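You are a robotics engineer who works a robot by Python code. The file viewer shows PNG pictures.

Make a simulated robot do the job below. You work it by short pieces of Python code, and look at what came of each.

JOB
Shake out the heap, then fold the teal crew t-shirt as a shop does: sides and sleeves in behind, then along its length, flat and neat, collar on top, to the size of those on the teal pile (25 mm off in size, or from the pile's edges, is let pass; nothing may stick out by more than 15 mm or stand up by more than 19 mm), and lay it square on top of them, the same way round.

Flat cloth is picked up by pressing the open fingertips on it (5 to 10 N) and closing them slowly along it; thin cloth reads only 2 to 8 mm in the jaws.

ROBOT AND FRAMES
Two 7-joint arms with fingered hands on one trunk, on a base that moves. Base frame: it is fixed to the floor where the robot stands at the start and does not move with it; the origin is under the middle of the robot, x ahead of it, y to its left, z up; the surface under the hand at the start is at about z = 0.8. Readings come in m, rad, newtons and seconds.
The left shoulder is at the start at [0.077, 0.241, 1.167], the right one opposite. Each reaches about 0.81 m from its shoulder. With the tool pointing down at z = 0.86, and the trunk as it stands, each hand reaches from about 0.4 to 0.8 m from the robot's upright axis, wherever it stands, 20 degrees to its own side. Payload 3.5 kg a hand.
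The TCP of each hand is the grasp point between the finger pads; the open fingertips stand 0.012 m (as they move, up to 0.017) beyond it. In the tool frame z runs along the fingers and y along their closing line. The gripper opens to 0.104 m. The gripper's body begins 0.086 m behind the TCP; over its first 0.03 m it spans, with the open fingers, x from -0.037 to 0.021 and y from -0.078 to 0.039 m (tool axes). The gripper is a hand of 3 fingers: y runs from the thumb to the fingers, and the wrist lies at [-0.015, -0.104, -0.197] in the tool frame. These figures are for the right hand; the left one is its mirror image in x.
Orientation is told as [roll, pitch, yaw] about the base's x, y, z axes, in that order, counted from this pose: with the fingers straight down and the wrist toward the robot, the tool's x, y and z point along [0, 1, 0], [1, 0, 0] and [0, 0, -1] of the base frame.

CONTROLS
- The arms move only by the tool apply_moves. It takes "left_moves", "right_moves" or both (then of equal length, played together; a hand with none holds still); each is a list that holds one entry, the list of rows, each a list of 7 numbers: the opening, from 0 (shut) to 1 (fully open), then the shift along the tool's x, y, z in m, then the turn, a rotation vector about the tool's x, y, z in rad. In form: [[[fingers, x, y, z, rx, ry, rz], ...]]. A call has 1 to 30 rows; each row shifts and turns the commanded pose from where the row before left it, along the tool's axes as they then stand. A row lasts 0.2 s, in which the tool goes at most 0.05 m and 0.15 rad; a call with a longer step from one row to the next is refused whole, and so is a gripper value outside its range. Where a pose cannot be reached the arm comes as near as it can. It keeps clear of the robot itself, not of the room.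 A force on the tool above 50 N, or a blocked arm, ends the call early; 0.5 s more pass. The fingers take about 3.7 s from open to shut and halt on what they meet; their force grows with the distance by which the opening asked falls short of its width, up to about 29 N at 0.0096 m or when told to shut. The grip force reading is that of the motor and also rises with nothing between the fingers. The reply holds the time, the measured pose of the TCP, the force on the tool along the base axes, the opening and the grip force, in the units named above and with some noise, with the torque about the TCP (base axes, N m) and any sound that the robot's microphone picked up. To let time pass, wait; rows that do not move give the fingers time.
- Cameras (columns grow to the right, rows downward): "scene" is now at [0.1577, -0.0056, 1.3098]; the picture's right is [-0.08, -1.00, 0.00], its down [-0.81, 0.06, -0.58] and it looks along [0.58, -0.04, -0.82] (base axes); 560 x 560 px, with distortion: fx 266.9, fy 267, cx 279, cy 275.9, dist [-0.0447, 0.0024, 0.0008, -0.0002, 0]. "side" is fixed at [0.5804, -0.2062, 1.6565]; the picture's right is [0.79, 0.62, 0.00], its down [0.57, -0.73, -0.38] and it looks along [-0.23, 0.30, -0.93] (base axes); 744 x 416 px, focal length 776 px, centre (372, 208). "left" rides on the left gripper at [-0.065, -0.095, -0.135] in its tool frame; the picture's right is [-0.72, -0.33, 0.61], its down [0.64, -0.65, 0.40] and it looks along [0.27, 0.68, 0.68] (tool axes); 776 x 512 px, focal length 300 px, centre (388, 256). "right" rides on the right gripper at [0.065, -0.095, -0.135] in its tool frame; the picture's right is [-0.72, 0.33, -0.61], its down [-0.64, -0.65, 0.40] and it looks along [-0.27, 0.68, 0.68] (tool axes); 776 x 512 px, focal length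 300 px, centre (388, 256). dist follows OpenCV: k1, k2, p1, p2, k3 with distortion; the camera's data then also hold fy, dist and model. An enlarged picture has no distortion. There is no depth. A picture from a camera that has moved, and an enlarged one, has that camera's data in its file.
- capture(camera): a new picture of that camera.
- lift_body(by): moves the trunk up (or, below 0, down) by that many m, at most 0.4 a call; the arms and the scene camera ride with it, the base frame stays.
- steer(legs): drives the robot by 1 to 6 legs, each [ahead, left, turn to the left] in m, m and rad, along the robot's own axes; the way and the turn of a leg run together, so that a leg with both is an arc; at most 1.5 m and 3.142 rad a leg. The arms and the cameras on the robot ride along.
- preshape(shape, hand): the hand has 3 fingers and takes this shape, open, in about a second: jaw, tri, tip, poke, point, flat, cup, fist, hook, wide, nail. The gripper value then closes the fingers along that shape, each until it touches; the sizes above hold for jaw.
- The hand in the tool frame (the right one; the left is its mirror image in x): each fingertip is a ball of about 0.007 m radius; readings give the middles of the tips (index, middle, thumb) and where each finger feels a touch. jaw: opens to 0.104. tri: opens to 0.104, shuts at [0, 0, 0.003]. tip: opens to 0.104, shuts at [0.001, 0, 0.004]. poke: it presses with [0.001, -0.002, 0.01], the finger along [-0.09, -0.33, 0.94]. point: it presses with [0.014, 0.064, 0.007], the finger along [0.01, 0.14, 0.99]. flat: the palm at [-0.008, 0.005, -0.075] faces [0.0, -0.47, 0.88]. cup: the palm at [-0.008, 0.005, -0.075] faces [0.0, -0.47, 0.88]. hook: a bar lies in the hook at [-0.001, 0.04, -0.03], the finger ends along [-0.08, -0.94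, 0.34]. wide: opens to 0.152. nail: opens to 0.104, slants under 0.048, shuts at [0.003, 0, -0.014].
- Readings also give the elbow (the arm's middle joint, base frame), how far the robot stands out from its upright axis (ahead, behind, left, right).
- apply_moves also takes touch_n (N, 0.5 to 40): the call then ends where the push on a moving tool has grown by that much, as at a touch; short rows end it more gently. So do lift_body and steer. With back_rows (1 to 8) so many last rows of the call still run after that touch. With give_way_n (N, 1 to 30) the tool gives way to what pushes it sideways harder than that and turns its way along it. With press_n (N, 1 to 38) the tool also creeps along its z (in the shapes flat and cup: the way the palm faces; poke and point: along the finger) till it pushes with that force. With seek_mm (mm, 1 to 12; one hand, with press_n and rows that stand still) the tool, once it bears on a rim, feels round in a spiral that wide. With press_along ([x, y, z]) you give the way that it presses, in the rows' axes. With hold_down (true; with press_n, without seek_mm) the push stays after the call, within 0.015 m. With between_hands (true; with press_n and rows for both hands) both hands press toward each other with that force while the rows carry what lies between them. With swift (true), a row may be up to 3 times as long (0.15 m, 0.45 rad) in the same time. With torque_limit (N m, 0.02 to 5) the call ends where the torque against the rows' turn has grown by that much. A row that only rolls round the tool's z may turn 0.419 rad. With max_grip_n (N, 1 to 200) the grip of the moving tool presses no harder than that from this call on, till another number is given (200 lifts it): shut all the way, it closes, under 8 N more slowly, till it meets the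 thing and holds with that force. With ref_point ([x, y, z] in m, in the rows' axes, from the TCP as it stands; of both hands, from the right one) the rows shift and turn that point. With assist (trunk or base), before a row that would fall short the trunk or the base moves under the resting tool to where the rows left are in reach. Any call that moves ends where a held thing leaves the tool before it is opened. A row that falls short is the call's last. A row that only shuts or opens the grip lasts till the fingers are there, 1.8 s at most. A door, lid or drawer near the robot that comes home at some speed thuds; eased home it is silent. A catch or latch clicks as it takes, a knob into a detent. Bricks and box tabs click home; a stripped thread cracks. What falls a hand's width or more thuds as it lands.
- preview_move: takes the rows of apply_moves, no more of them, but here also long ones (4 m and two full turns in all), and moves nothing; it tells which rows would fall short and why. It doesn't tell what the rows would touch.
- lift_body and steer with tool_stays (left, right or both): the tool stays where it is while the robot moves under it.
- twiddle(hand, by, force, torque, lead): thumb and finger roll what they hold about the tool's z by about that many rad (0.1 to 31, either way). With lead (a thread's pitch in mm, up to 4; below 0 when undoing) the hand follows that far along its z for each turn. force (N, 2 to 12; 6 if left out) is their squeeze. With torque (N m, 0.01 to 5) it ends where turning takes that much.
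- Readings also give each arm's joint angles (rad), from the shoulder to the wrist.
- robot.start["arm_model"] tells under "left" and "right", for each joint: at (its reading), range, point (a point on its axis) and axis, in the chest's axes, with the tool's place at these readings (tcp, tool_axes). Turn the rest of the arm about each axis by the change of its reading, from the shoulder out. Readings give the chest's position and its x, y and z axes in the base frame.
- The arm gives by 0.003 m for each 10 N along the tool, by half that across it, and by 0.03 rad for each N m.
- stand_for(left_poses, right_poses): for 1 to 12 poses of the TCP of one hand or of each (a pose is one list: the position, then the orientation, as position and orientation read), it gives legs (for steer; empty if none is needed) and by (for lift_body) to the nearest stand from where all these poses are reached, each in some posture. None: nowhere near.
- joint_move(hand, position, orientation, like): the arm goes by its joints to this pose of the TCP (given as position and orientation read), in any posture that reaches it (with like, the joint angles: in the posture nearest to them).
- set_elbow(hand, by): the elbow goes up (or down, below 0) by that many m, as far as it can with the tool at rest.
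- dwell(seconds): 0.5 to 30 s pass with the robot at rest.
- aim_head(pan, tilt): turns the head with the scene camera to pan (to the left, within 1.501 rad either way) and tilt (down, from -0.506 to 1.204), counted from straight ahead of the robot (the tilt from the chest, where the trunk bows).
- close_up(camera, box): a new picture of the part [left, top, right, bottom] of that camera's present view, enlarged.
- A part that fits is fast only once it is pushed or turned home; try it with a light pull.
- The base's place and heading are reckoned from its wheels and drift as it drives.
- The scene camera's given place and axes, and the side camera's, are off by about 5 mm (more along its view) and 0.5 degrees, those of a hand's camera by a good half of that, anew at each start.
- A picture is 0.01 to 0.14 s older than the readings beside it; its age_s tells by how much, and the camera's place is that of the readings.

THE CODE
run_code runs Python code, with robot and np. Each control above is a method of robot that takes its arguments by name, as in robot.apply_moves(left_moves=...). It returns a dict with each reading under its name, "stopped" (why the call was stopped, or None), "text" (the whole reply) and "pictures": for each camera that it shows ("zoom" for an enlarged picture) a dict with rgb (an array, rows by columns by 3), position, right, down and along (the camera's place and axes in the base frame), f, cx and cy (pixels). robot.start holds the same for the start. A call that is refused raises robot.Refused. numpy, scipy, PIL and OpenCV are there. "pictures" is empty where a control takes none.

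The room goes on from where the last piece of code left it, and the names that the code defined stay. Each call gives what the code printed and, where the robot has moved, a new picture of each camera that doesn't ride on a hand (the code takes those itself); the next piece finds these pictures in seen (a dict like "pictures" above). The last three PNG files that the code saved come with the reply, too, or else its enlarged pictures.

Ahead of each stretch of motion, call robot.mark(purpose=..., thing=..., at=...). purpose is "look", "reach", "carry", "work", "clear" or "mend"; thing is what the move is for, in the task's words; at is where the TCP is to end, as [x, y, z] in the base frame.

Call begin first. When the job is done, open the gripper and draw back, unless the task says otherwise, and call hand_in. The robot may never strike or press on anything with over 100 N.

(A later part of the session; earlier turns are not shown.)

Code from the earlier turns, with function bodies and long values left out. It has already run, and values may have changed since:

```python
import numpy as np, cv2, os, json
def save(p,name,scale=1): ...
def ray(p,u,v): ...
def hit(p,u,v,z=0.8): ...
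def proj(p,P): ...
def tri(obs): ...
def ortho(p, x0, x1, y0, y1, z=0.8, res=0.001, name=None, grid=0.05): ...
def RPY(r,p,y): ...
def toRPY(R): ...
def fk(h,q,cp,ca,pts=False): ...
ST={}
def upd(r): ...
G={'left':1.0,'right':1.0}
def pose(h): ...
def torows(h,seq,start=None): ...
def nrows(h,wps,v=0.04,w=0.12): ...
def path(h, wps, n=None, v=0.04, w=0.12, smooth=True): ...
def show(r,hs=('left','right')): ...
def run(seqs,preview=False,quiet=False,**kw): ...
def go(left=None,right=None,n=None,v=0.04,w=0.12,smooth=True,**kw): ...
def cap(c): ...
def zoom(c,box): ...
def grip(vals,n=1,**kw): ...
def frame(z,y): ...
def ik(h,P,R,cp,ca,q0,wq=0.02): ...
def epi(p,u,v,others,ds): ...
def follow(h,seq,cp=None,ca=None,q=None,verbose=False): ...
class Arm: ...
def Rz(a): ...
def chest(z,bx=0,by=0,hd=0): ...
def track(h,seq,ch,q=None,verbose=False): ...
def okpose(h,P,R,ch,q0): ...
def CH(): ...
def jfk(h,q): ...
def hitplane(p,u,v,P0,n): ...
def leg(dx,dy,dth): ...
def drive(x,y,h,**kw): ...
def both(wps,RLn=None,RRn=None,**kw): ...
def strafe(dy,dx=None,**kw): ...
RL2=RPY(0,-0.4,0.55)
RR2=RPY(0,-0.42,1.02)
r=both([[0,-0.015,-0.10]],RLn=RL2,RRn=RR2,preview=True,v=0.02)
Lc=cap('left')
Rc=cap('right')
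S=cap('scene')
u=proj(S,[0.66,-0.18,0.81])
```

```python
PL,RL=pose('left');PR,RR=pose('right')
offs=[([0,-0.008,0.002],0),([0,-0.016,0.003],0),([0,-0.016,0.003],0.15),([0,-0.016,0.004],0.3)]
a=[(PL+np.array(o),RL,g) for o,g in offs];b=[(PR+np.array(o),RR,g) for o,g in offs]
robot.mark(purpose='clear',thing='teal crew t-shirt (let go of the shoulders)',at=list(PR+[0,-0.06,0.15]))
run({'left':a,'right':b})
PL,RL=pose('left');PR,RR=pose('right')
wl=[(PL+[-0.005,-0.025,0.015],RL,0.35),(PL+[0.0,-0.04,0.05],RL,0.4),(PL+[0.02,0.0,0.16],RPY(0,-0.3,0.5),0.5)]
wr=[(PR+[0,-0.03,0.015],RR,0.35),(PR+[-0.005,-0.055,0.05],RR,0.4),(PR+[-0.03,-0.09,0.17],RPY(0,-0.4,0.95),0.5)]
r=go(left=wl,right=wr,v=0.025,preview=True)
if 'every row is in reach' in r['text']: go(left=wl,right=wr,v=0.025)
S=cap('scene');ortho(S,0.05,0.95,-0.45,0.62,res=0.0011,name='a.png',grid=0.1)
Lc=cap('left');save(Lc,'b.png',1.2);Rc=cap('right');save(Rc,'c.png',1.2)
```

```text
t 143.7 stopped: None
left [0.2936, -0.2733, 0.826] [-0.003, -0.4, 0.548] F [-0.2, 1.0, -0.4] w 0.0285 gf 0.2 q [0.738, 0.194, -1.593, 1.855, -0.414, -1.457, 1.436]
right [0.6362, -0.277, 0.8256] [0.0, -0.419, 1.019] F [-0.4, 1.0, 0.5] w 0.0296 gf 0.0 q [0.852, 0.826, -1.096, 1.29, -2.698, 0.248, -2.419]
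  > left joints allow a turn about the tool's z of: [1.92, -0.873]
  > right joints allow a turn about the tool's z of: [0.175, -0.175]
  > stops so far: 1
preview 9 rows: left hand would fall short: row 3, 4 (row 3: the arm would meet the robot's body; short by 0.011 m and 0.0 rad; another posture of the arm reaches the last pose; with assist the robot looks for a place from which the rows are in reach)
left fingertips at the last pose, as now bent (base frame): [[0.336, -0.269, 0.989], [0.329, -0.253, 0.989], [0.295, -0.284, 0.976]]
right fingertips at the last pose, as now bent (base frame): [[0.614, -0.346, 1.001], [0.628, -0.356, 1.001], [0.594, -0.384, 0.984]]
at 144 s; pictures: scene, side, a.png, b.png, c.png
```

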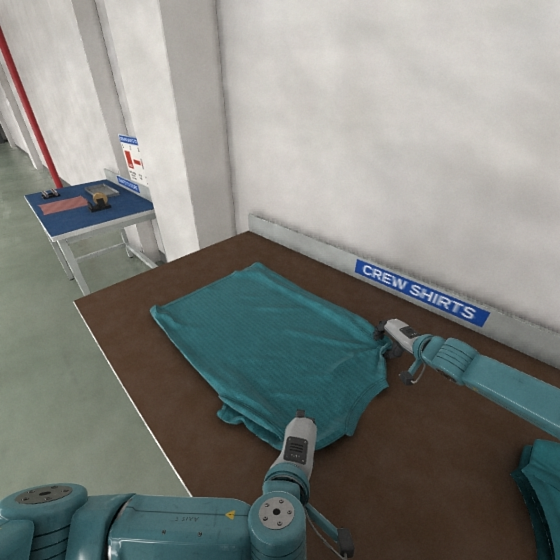

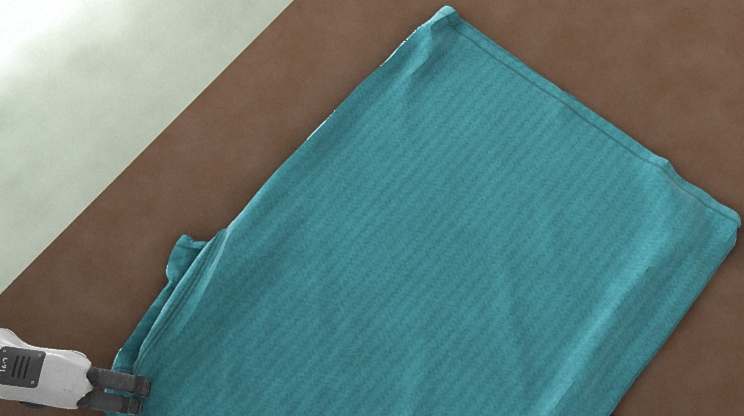

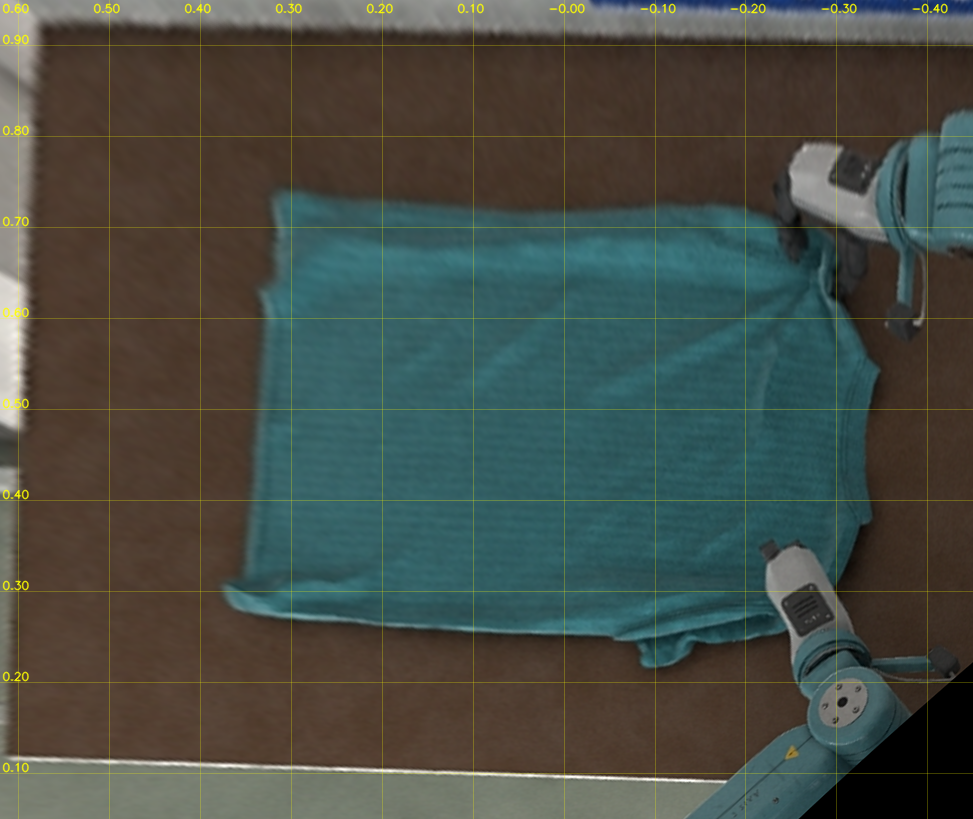

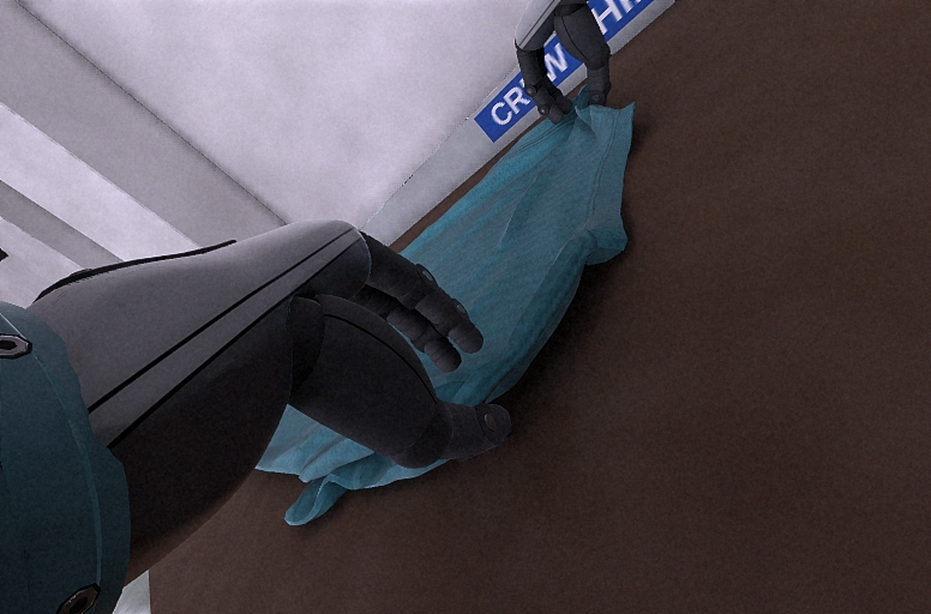

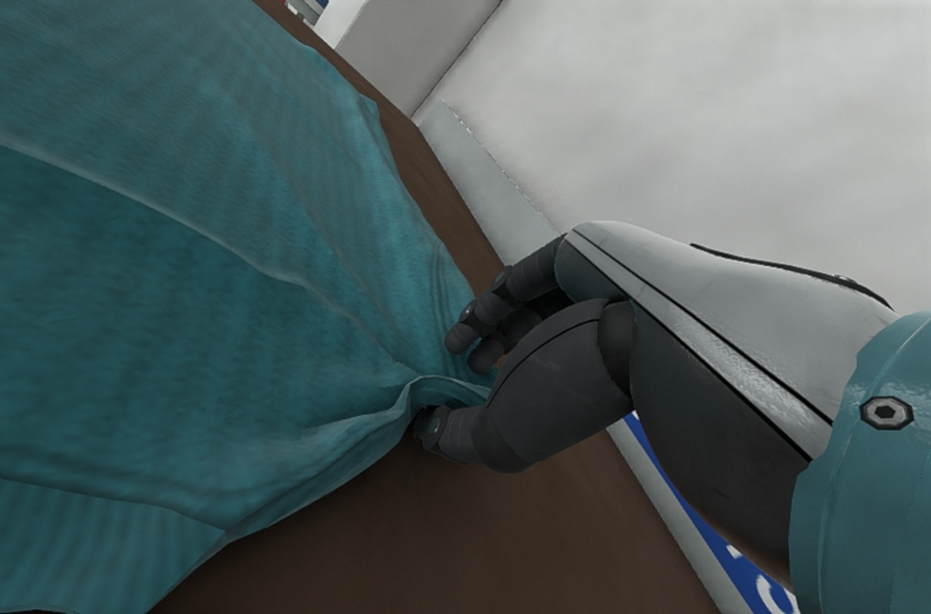

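```python
wl=[(PL+[0.0,-0.003,0.03],RL,0.35),(PL+[0.005,0.01,0.07],RL,0.4),(PL+[-0.02,0.12,0.19],RPY(0,-0.25,0.6),0.5)]
wr=[(PR+[-0.005,-0.03,0.012],RR,0.35),(PR+[-0.012,-0.055,0.045],RR,0.4),(PR+[-0.08,-0.12,0.19],RPY(0,-0.4,0.9),0.5)]
r=go(left=wl,right=wr,v=0.025,preview=True)
if 'every row is in reach' in r['text']: go(left=wl,right=wr,v=0.025)
S=cap('scene');ortho(S,0.05,0.95,-0.45,0.62,res=0.0011,name='a.png',grid=0.1)
Lc=cap('left');save(Lc,'b.png',1.2);Rc=cap('right');save(Rc,'c.png',1.2)
```

```text
preview 10 rows: every row is in reach
left fingertips at the last pose, as now bent (base frame): [[0.296, -0.146, 1.018], [0.287, -0.132, 1.018], [0.256, -0.166, 1.008]]
right fingertips at the last pose, as now bent (base frame): [[0.565, -0.376, 1.021], [0.579, -0.386, 1.021], [0.543, -0.413, 1.004]]
t 146.2 stopped: None
left [0.2738, -0.1536, 1.0164] [0.002, -0.25, 0.599] F [0.0, 0.7, -0.2] w 0.0511 gf 0.2 q [1.051, 0.368, -1.084, 2.21, 0.281, -1.765, 1.075]
right [0.5558, -0.3974, 1.0154] [0.0, -0.394, 0.899] F [-0.7, 0.4, 0.1] w 0.0503 gf 0.1 q [0.648, 1.48, -0.726, 2.25, -2.616, 0.731, -2.073]
  > left joints allow a turn about the tool's z of: [4.189, -0.349]
  > right joints allow a turn about the tool's z of: [5.585, -0.349]
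  > stops so far: 1
at 146 s; pictures: scene, side, a.png, b.png, c.png
```

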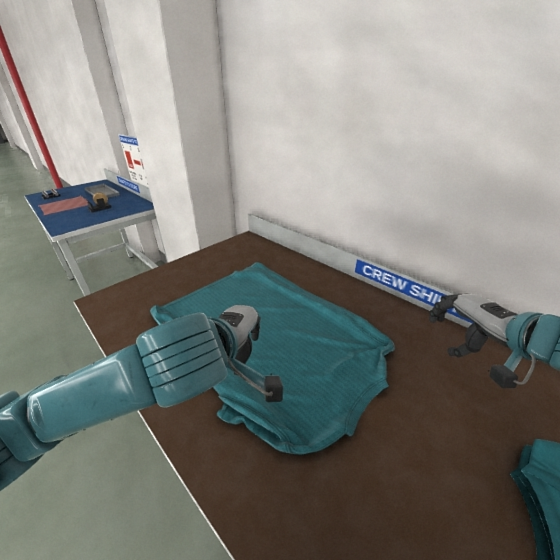

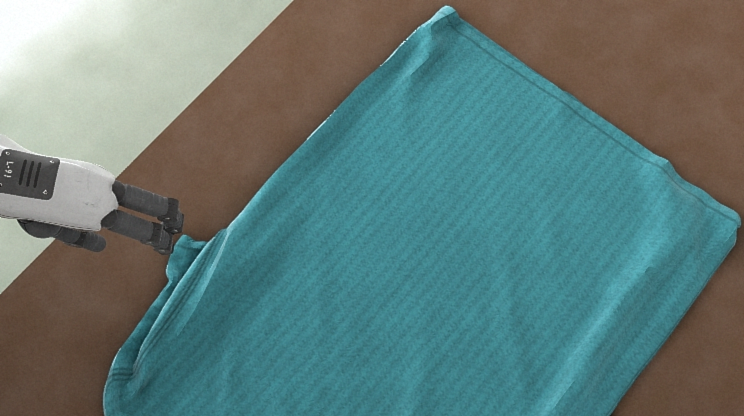

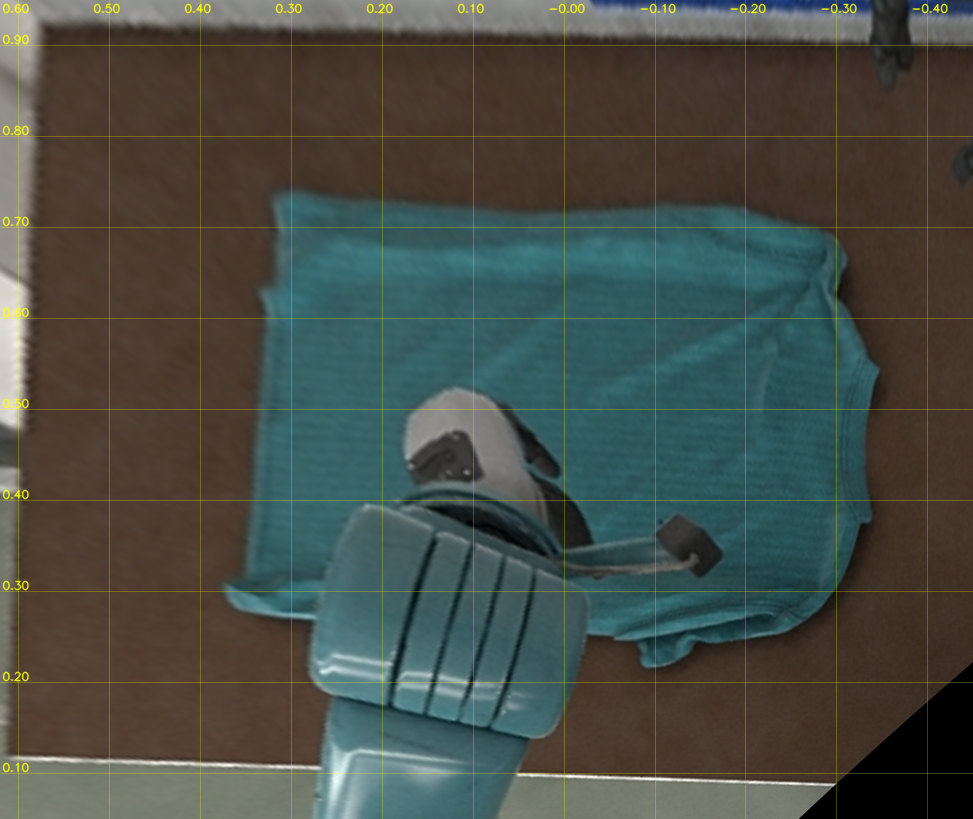

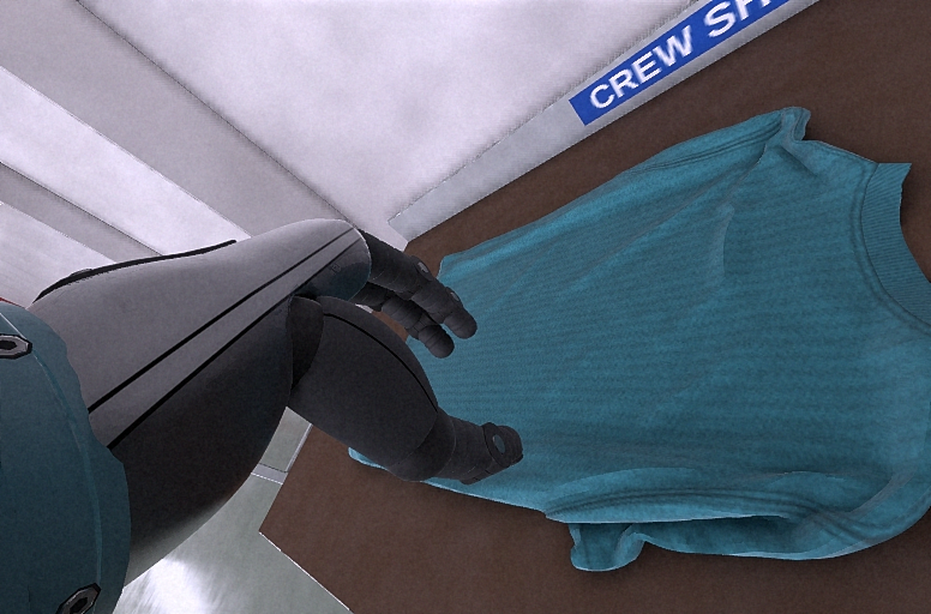

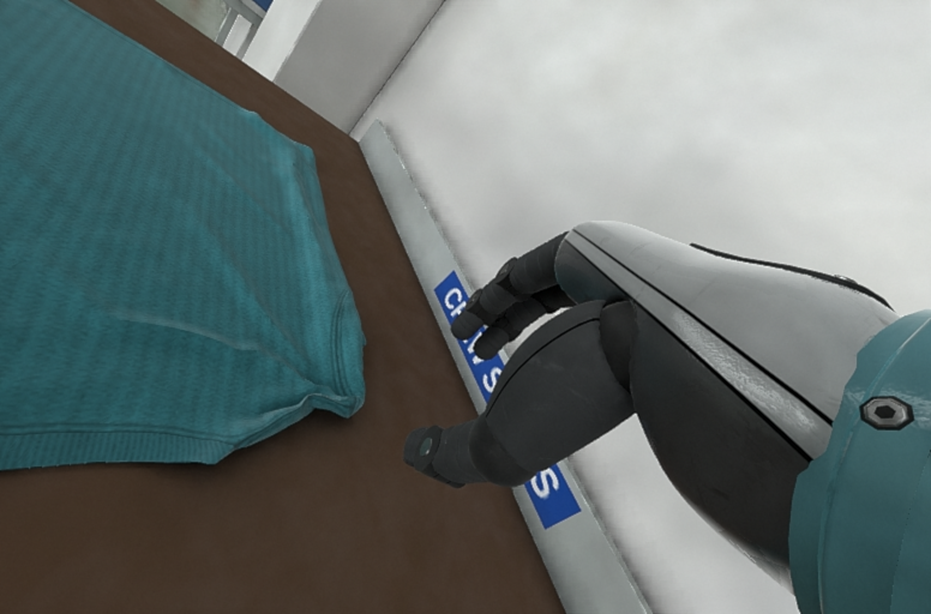

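```python
save(zoom('left',[430,350,776,512]),'a.png',1.4)
save(zoom('right',[200,220,340,370]),'b.png',1.3)
save(zoom('side',[90,200,290,416]),'c.png',1.2)
S3=S;L3=Lc;R3=Rc;ZP3=zoom('scene',[480,420,560,560]);base3=list(ST['robot x, y, heading'])
```

```text
at 146 s; pictures: a.png, b.png, c.png
```

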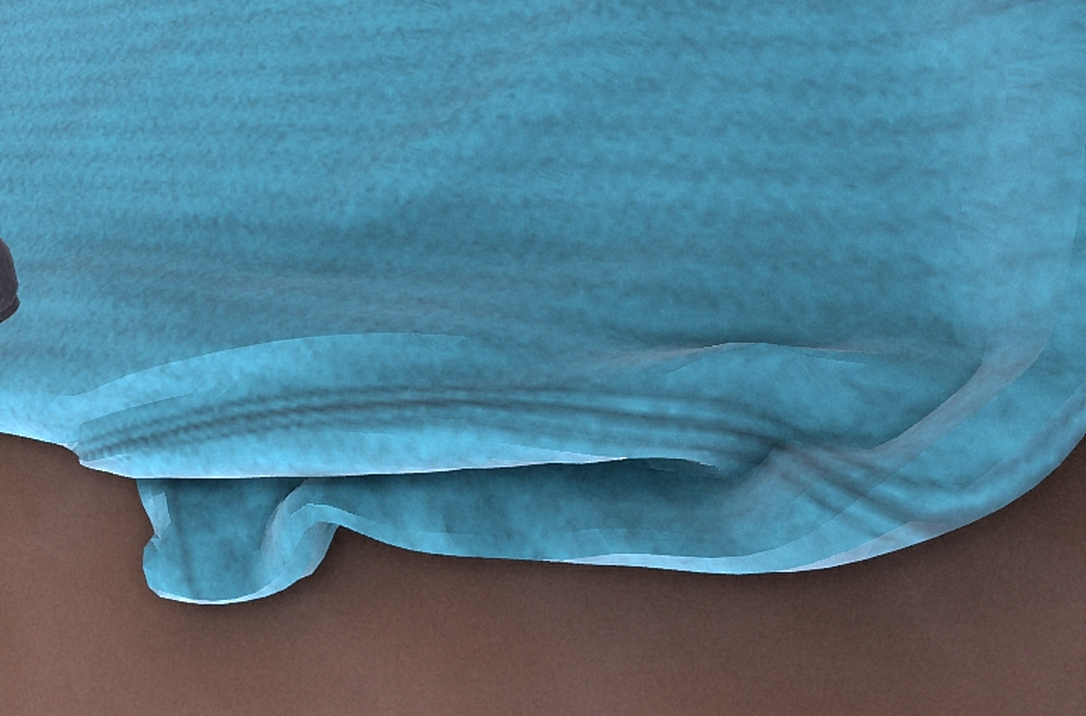

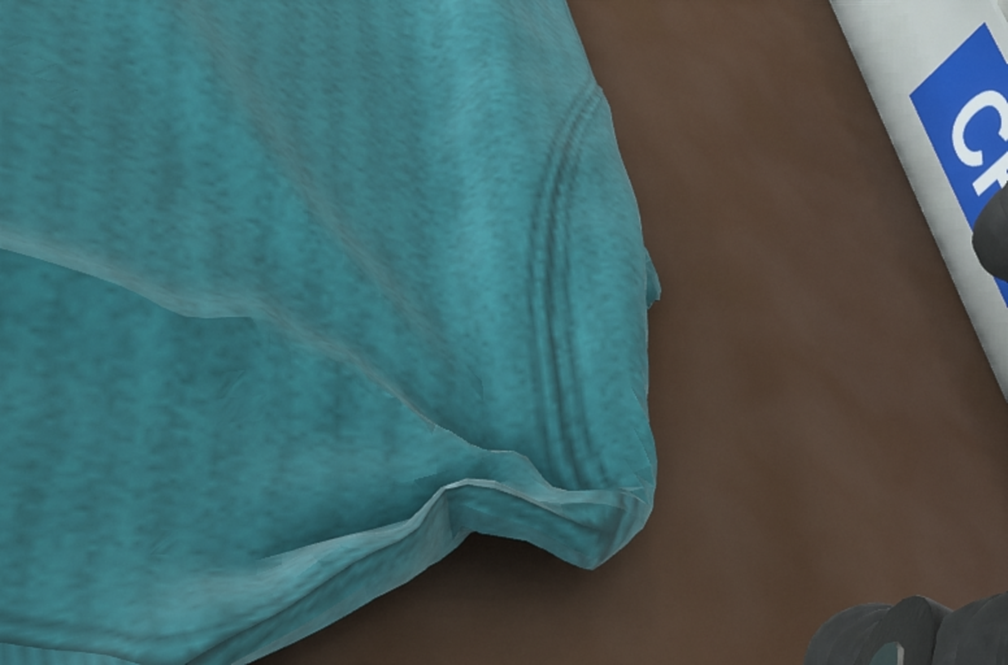

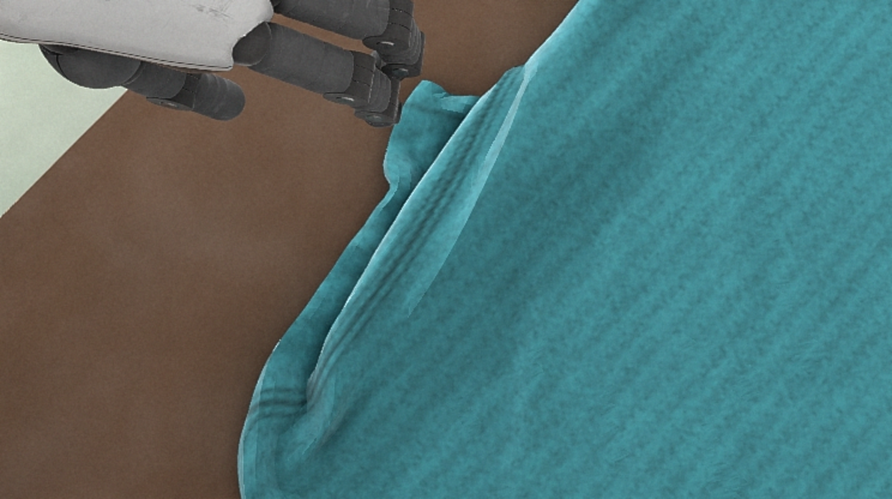

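```python
robot.mark(purpose='reach',thing='teal crew t-shirt (near sleeve and hem corner)',at=[0.225,-0.09,0.82])
r=drive(-0.21,0.07,-0.04)
upd(robot.aim_head(pan=0.0,tilt=0.75))
print(ST['chest position'])
S=cap('scene');ortho(S,0.05,0.95,-0.45,0.62,res=0.0011,name='a.png',grid=0.1)
SD=cap('side');ortho(SD,0.05,0.95,-0.45,0.62,res=0.0011,name='b.png',grid=0.1);
```

```text
t 150.0 stopped: None
left [0.2643, 0.0872, 1.0165] [0.004, -0.25, -0.211] F [0.5, 0.3, -0.1] w 0.0511 gf 0.1 q [1.051, 0.368, -1.084, 2.21, 0.279, -1.765, 1.075]
right [0.2825, -0.2853, 1.0154] [0.0, -0.396, 0.091] F [-0.1, 1.1, 0.6] w 0.0503 gf 0.0 q [0.648, 1.478, -0.726, 2.248, -2.616, 0.73, -2.075]
  > stops so far: 1
base [-0.202, 0.0654, -0.022] [0.55, 0.24, 0.39, 0.61]
[-0.1637, 0.0642, 1.2213]
at 151 s; pictures: scene, side, a.png, b.png
```

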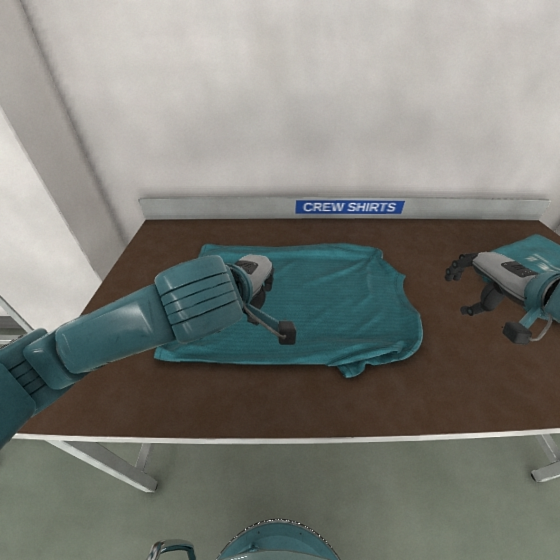

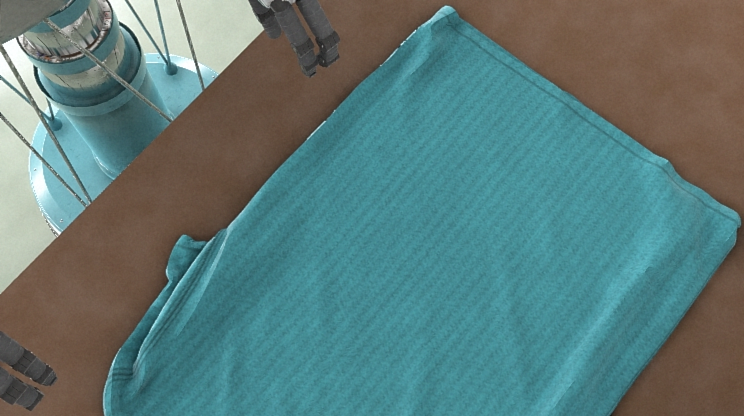

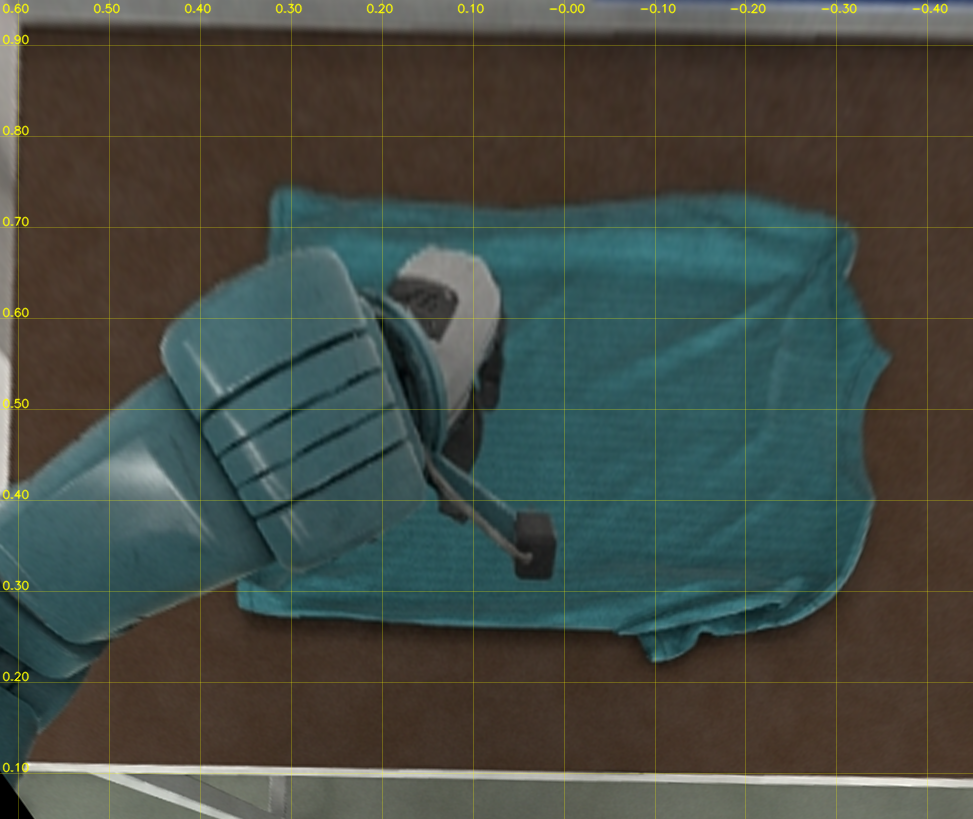

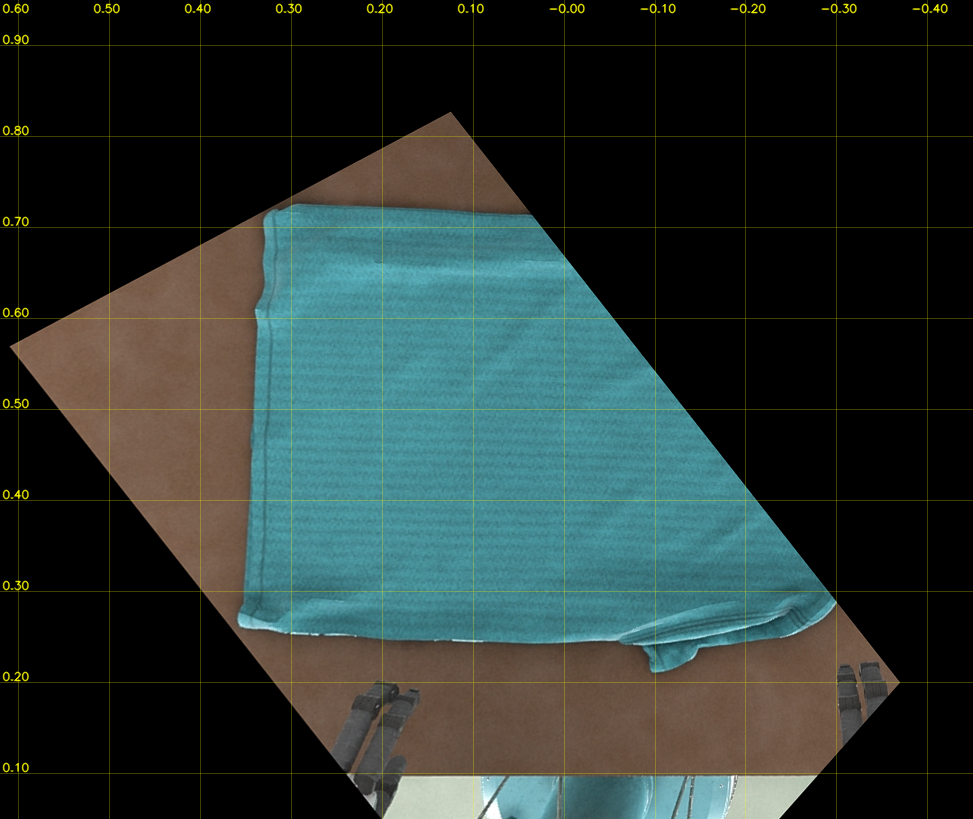

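```python
wl=[([0.27,0.33,0.89],[0,0,-0.05],0.5)]
wr=[([0.225,-0.11,0.89],[0,0,-0.9],0.35)]
r=go(left=wl,right=wr,v=0.035,preview=True)
if 'every row is in reach' in r['text']:
    go(left=wl,right=wr,v=0.035)
    Lc=cap('left');Rc=cap('right');S=cap('scene');SD=cap('side')
    u=proj(Lc,[0.27,0.33,0.81]);Zl=zoom('left',[u[0]-130,u[1]-110,u[0]+130,u[1]+70]);save(Zl,'a.png',1.3)
    u=proj(Rc,[0.225,-0.11,0.81]);Zr=zoom('right',[u[0]-130,u[1]-110,u[0]+130,u[1]+70]);save(Zr,'b.png',1.3)
    ortho(S,0.05,0.95,-0.45,0.62,res=0.0011,name='c.png',grid=0.1)
```

```text
preview 9 rows: every row is in reach
left fingertips at the last pose, as now bent (base frame): [[0.302, 0.322, 0.886], [0.303, 0.339, 0.886], [0.235, 0.331, 0.887]]
right fingertips at the last pose, as now bent (base frame): [[0.25, -0.132, 0.886], [0.236, -0.143, 0.886], [0.203, -0.084, 0.887]]
t 153.9 stopped: None
left [0.2689, 0.3289, 0.8901] [-0.004, 0.0, -0.052] F [0.5, 0.8, 0.0] w 0.0511 gf 0.1 q [0.703, 1.07, -0.885, 2.122, 0.588, -1.19, 0.956]
right [0.225, -0.1098, 0.8901] [0.002, 0.002, -0.901] F [-0.1, 0.0, 0.2] w 0.037 gf 0.1 q [1.248, 0.536, -1.55, 2.035, -2.477, 2.005, -0.871]
  > left joints allow a turn about the tool's z of: [3.665, -2.094]
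  > right joints allow a turn about the tool's z of: [4.363, -1.92]
  > stops so far: 1
at 154 s; pictures: scene, side, a.png, b.png, c.png
```

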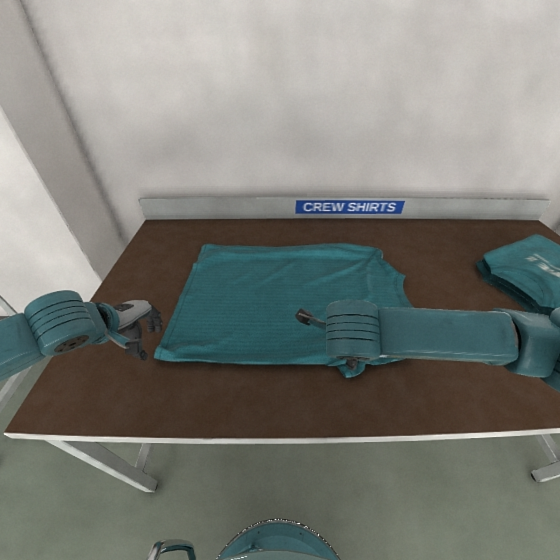

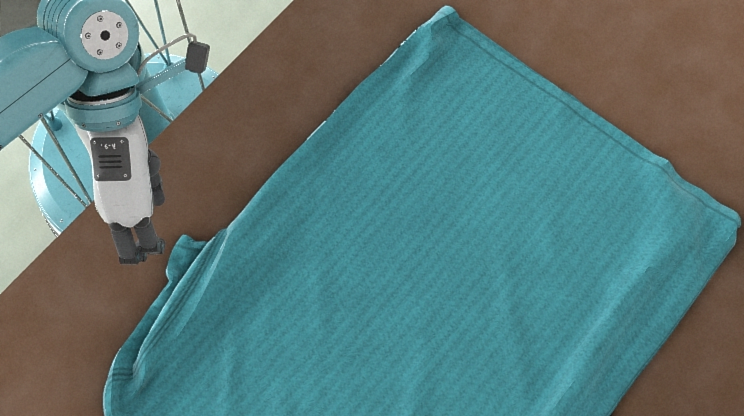

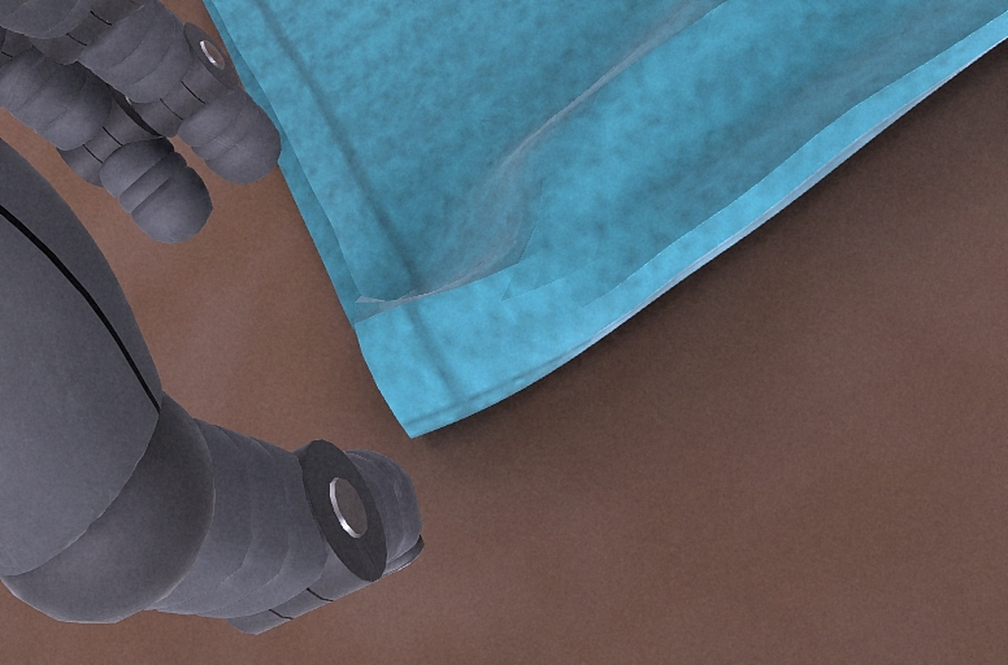

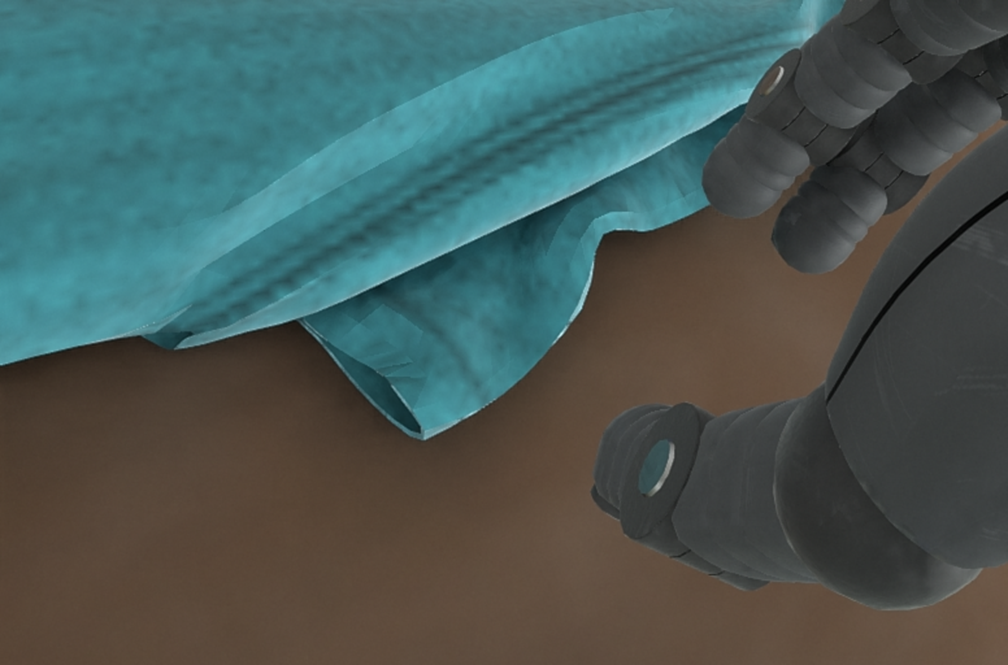

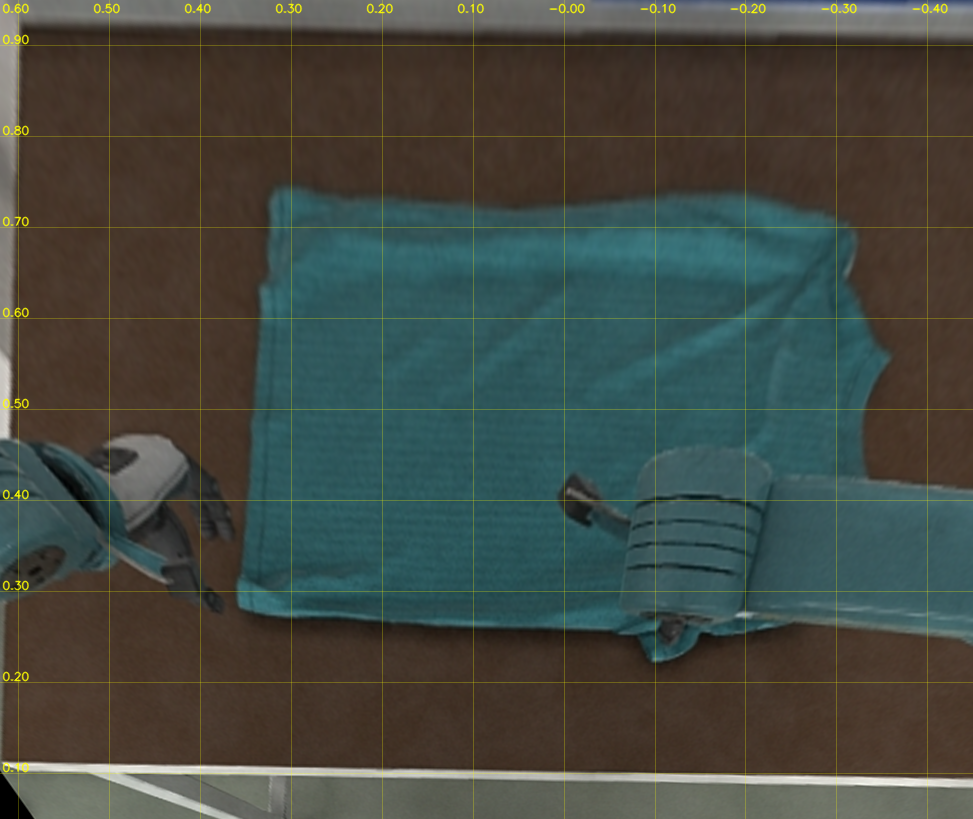

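```python
Zs1=zoom('scene',[135,320,215,400]);save(Zs1,'a.png',1.2)
Zs2=zoom('scene',[315,330,395,410]);save(Zs2,'b.png',1.2)
for z in (0.8,0.81,0.82): print(z,'hem',hit(Zl,412/1.3,436/1.3,z),hit(SD,447,6,z),'cuff',hit(Zr,424/1.3,439/1.3,z),hit(SD,183,235,z))
print(hit(Zl,358/1.3,300/1.3,0.825),hit(Zl,1000/1.3,42/1.3,0.81))
print(hit(Zr,300/1.3,320/1.3,0.82),hit(Zr,575/1.3,320/1.3,0.805),hit(Zr,500/1.3,228/1.3,0.825))
```

```text
0.8 hem [0.2825 0.3543 0.8   ] [0.2643 0.3567 0.8   ] cuff [ 0.2246 -0.0966  0.8   ] [ 0.2122 -0.0973  0.8   ]
0.81 hem [0.2775 0.3506 0.81  ] [0.268  0.3501 0.81  ] cuff [ 0.2242 -0.0921  0.81  ] [ 0.2165 -0.0986  0.81  ]
0.82 hem [0.2725 0.3468 0.82  ] [0.2717 0.3435 0.82  ] cuff [ 0.2239 -0.0875  0.82  ] [ 0.2208 -0.0998  0.82  ]
[0.3024 0.3405 0.825 ] [0.2653 0.2157 0.81  ]
[ 0.2513 -0.072   0.82  ] [ 0.2376 -0.1359  0.805 ] [ 0.2582 -0.1133  0.825 ]
at 154 s; pictures: a.png, b.png
```

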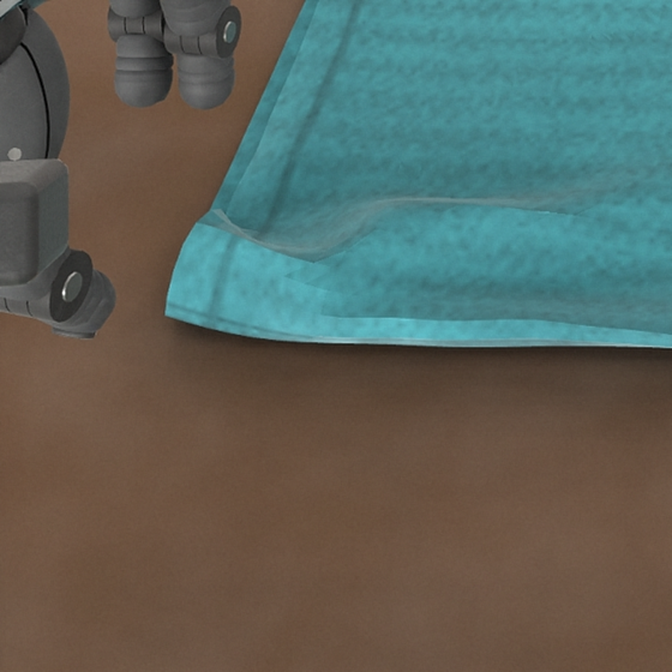

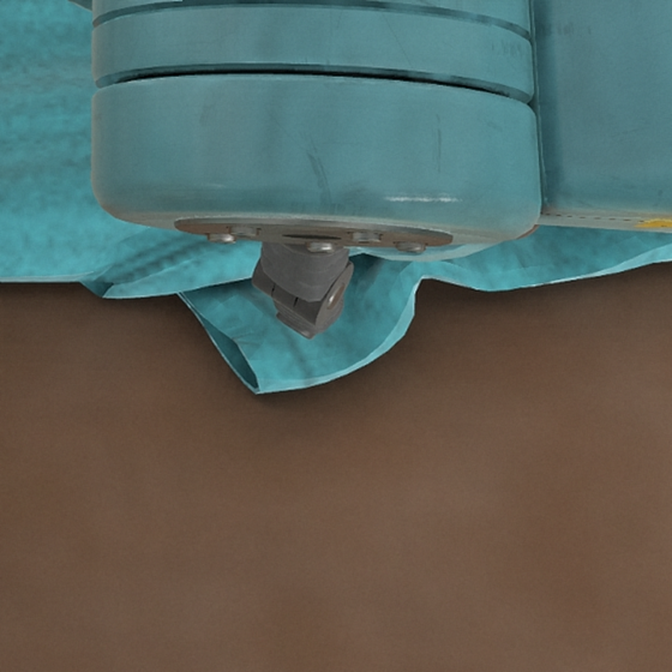

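```python
def tipy(g): return 0.007+0.052*g
def press(hs,n=6,F=6):
    a={h+'_moves':[[[G[h],0,0,0,0,0,0]]*n] for h in hs}
    r=upd(robot.apply_moves(**a,press_n=F));show(r,hs);return r
def close_on(keep,F=6,step=0.05,**kw):
    # keep[h]: +1 the fingers stay put, -1 the thumb stays put, 0 both move
    n=int(np.ceil(max(G[h] for h in keep)/step));a={}
    for h,k_ in keep.items():
        gs=np.linspace(G[h],0,n+1)
        a[h+'_moves']=[[[float(gs[i+1]),0,float(k_*(tipy(gs[i])-tipy(gs[i+1]))),0,0,0,0] for i in range(n)]+[[0.0,0,0,0,0,0,0]]*2]
    r=upd(robot.apply_moves(**a,press_n=F,**kw))
    for h in keep: G[h]=0.0
    show(r,list(keep));return r
def handpics(pre=''):
    out={}
    for h,nm in (('left','a.png'),('right','b.png')):
        box=[290,210,570,420] if h=='left' else [206,210,486,420]
        out[h]=zoom(h,box);save(out[h],nm,1.2)
    return out
gl,gr=0.45,0.4
Rl=RPY(0,0,-0.05);Rr=RPY(0,0,-0.9)
pl_=np.array([0.303,0.324,0.822])-tipy(gl)*Rl[:,1];pr2=np.array([0.238,-0.123,0.822])-tipy(gr)*Rr[:,1];print(pl_,pr2)
robot.mark(purpose='reach',thing='teal crew t-shirt (near cuff and hem corner)',at=list(pr2))
go(left=[(pl_+[0,0,0.03],Rl,gl),(pl_,Rl,gl)],right=[(pr2+[0,0,0.03],Rr,gr),(pr2,Rr,gr)],v=0.022,quiet=True)
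press(['left','right'])
handpics();
```

```text
[0.2726 0.3255 0.822 ] [ 0.2207 -0.1012  0.822 ]
t 156.8 stopped: None
left [0.2734, 0.3263, 0.8134] [0.005, -0.007, -0.044] F [-1.0, 1.2, 6.3] w 0.0462 gf 0.0 q [0.599, 0.97, -0.948, 1.951, 0.403, -1.044, 0.986]
right [0.2207, -0.1017, 0.8129] [0.003, -0.003, -0.901] F [0.0, 0.6, 3.4] w 0.0411 gf 0.0 q [1.325, 0.445, -1.881, 1.878, -2.457, 1.758, -0.672]
  > left_mean force: [0.07, 0.97, 2.86]
  > right_mean force: [-0.19, 0.35, 1.79]
  > left joints allow a turn about the tool's z of: [3.491, -2.269]
  > right joints allow a turn about the tool's z of: [4.887, -1.92]
  > stops so far: 1
at 157 s; pictures: scene, side, a.png, b.png
```

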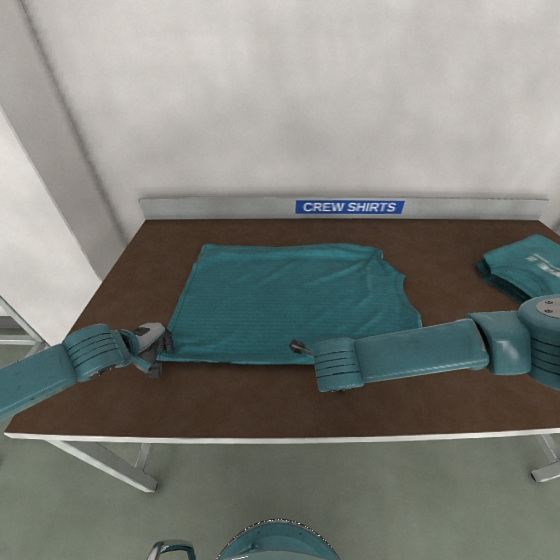

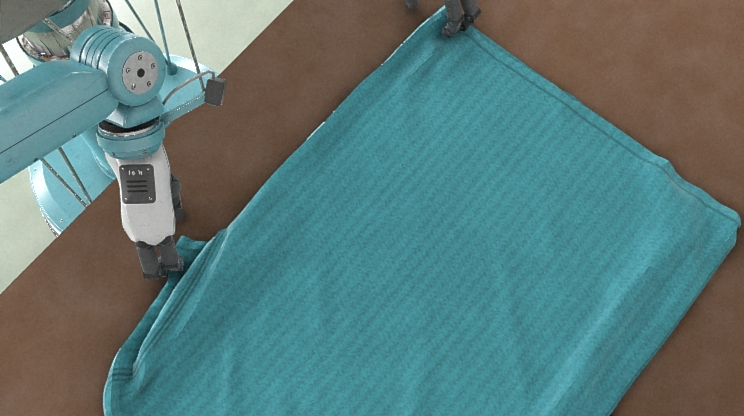

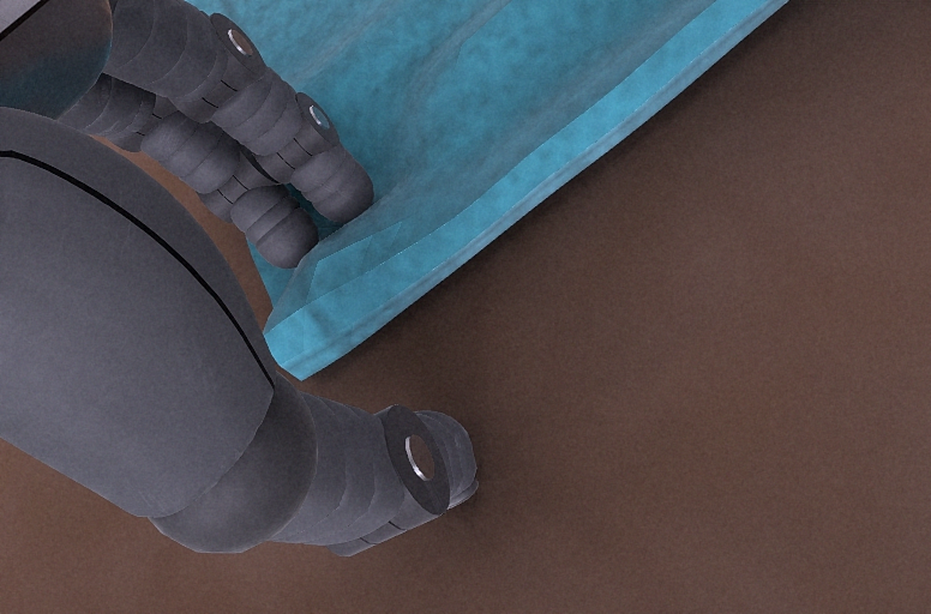

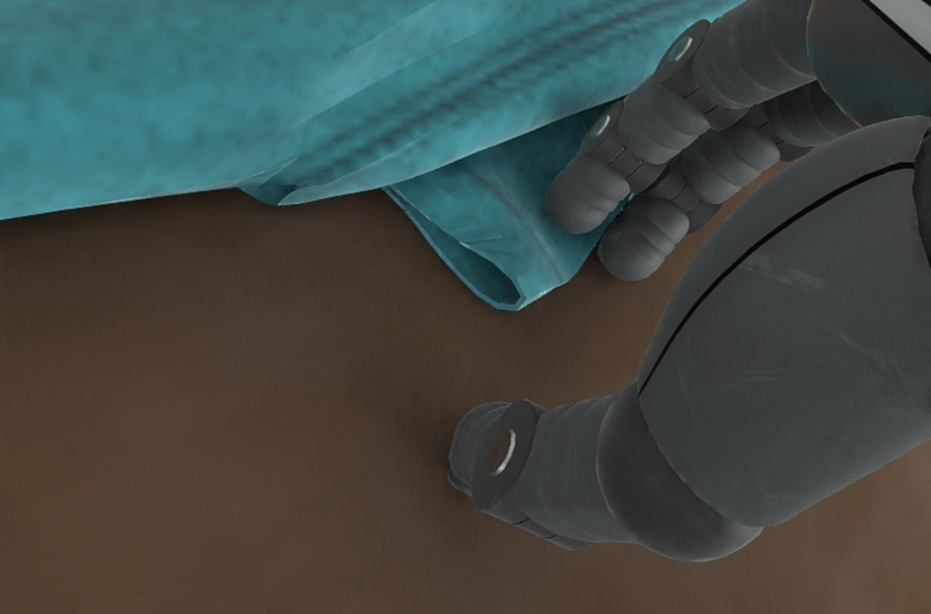

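```python
P,R=pose('right');d=0.009*R[:,0]+0.002*R[:,1]
run({'right':[(P+[0,0,0.007],R,gr),(P+d+[0,0,0.007],R,gr),(P+d+[0,0,0.001],R,gr)]},quiet=True)
robot.mark(purpose='work',thing='teal crew t-shirt (pinch near cuff and hem corner)',at=list(P+d))
press(['left','right'],n=3)
close_on({'left':1,'right':0.7})
handpics();
```

```text
t 158.9 stopped: None
left [0.273, 0.3256, 0.8137] [0.005, -0.007, -0.045] F [-1.2, 0.1, 6.1] w 0.047 gf 0.2 q [0.599, 0.97, -0.948, 1.955, 0.405, -1.045, 0.986]
right [0.229, -0.0982, 0.8131] [0.0, -0.007, -0.902] F [-1.5, -0.6, 6.9] w 0.0403 gf 0.0 q [1.379, 0.41, -1.934, 1.841, -2.405, 1.719, -0.653]
  > left_mean force: [-1.58, 0.89, 6.5]
  > right_mean force: [-0.93, -0.27, 5.94]
  > left joints allow a turn about the tool's z of: [3.491, -2.269]
  > right joints allow a turn about the tool's z of: [4.887, -1.92]
  > stops so far: 1
t 161.7 stopped: None
left [0.2964, 0.3235, 0.8141] [0.003, -0.003, -0.045] F [0.2, -1.8, 5.5] w 0.0 gf 29.3 q [0.654, 0.916, -0.948, 1.866, 0.449, -1.04, 0.925]
right [0.2374, -0.1089, 0.8118] [0.0, 0.0, -0.901] F [-1.8, 0.8, 6.0] w 0.0052 gf 28.8 q [1.388, 0.438, -1.937, 1.827, -2.409, 1.681, -0.684]
  > left_mean force: [0.39, 0.51, 6.48]
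  > right_mean force: [-1.89, 0.95, 5.9]
  > left joints allow a turn about the tool's z of: [3.316, -2.443]
  > right joints allow a turn about the tool's z of: [4.887, -1.92]
  > stops so far: 1
at 162 s; pictures: scene, side, a.png, b.png
```

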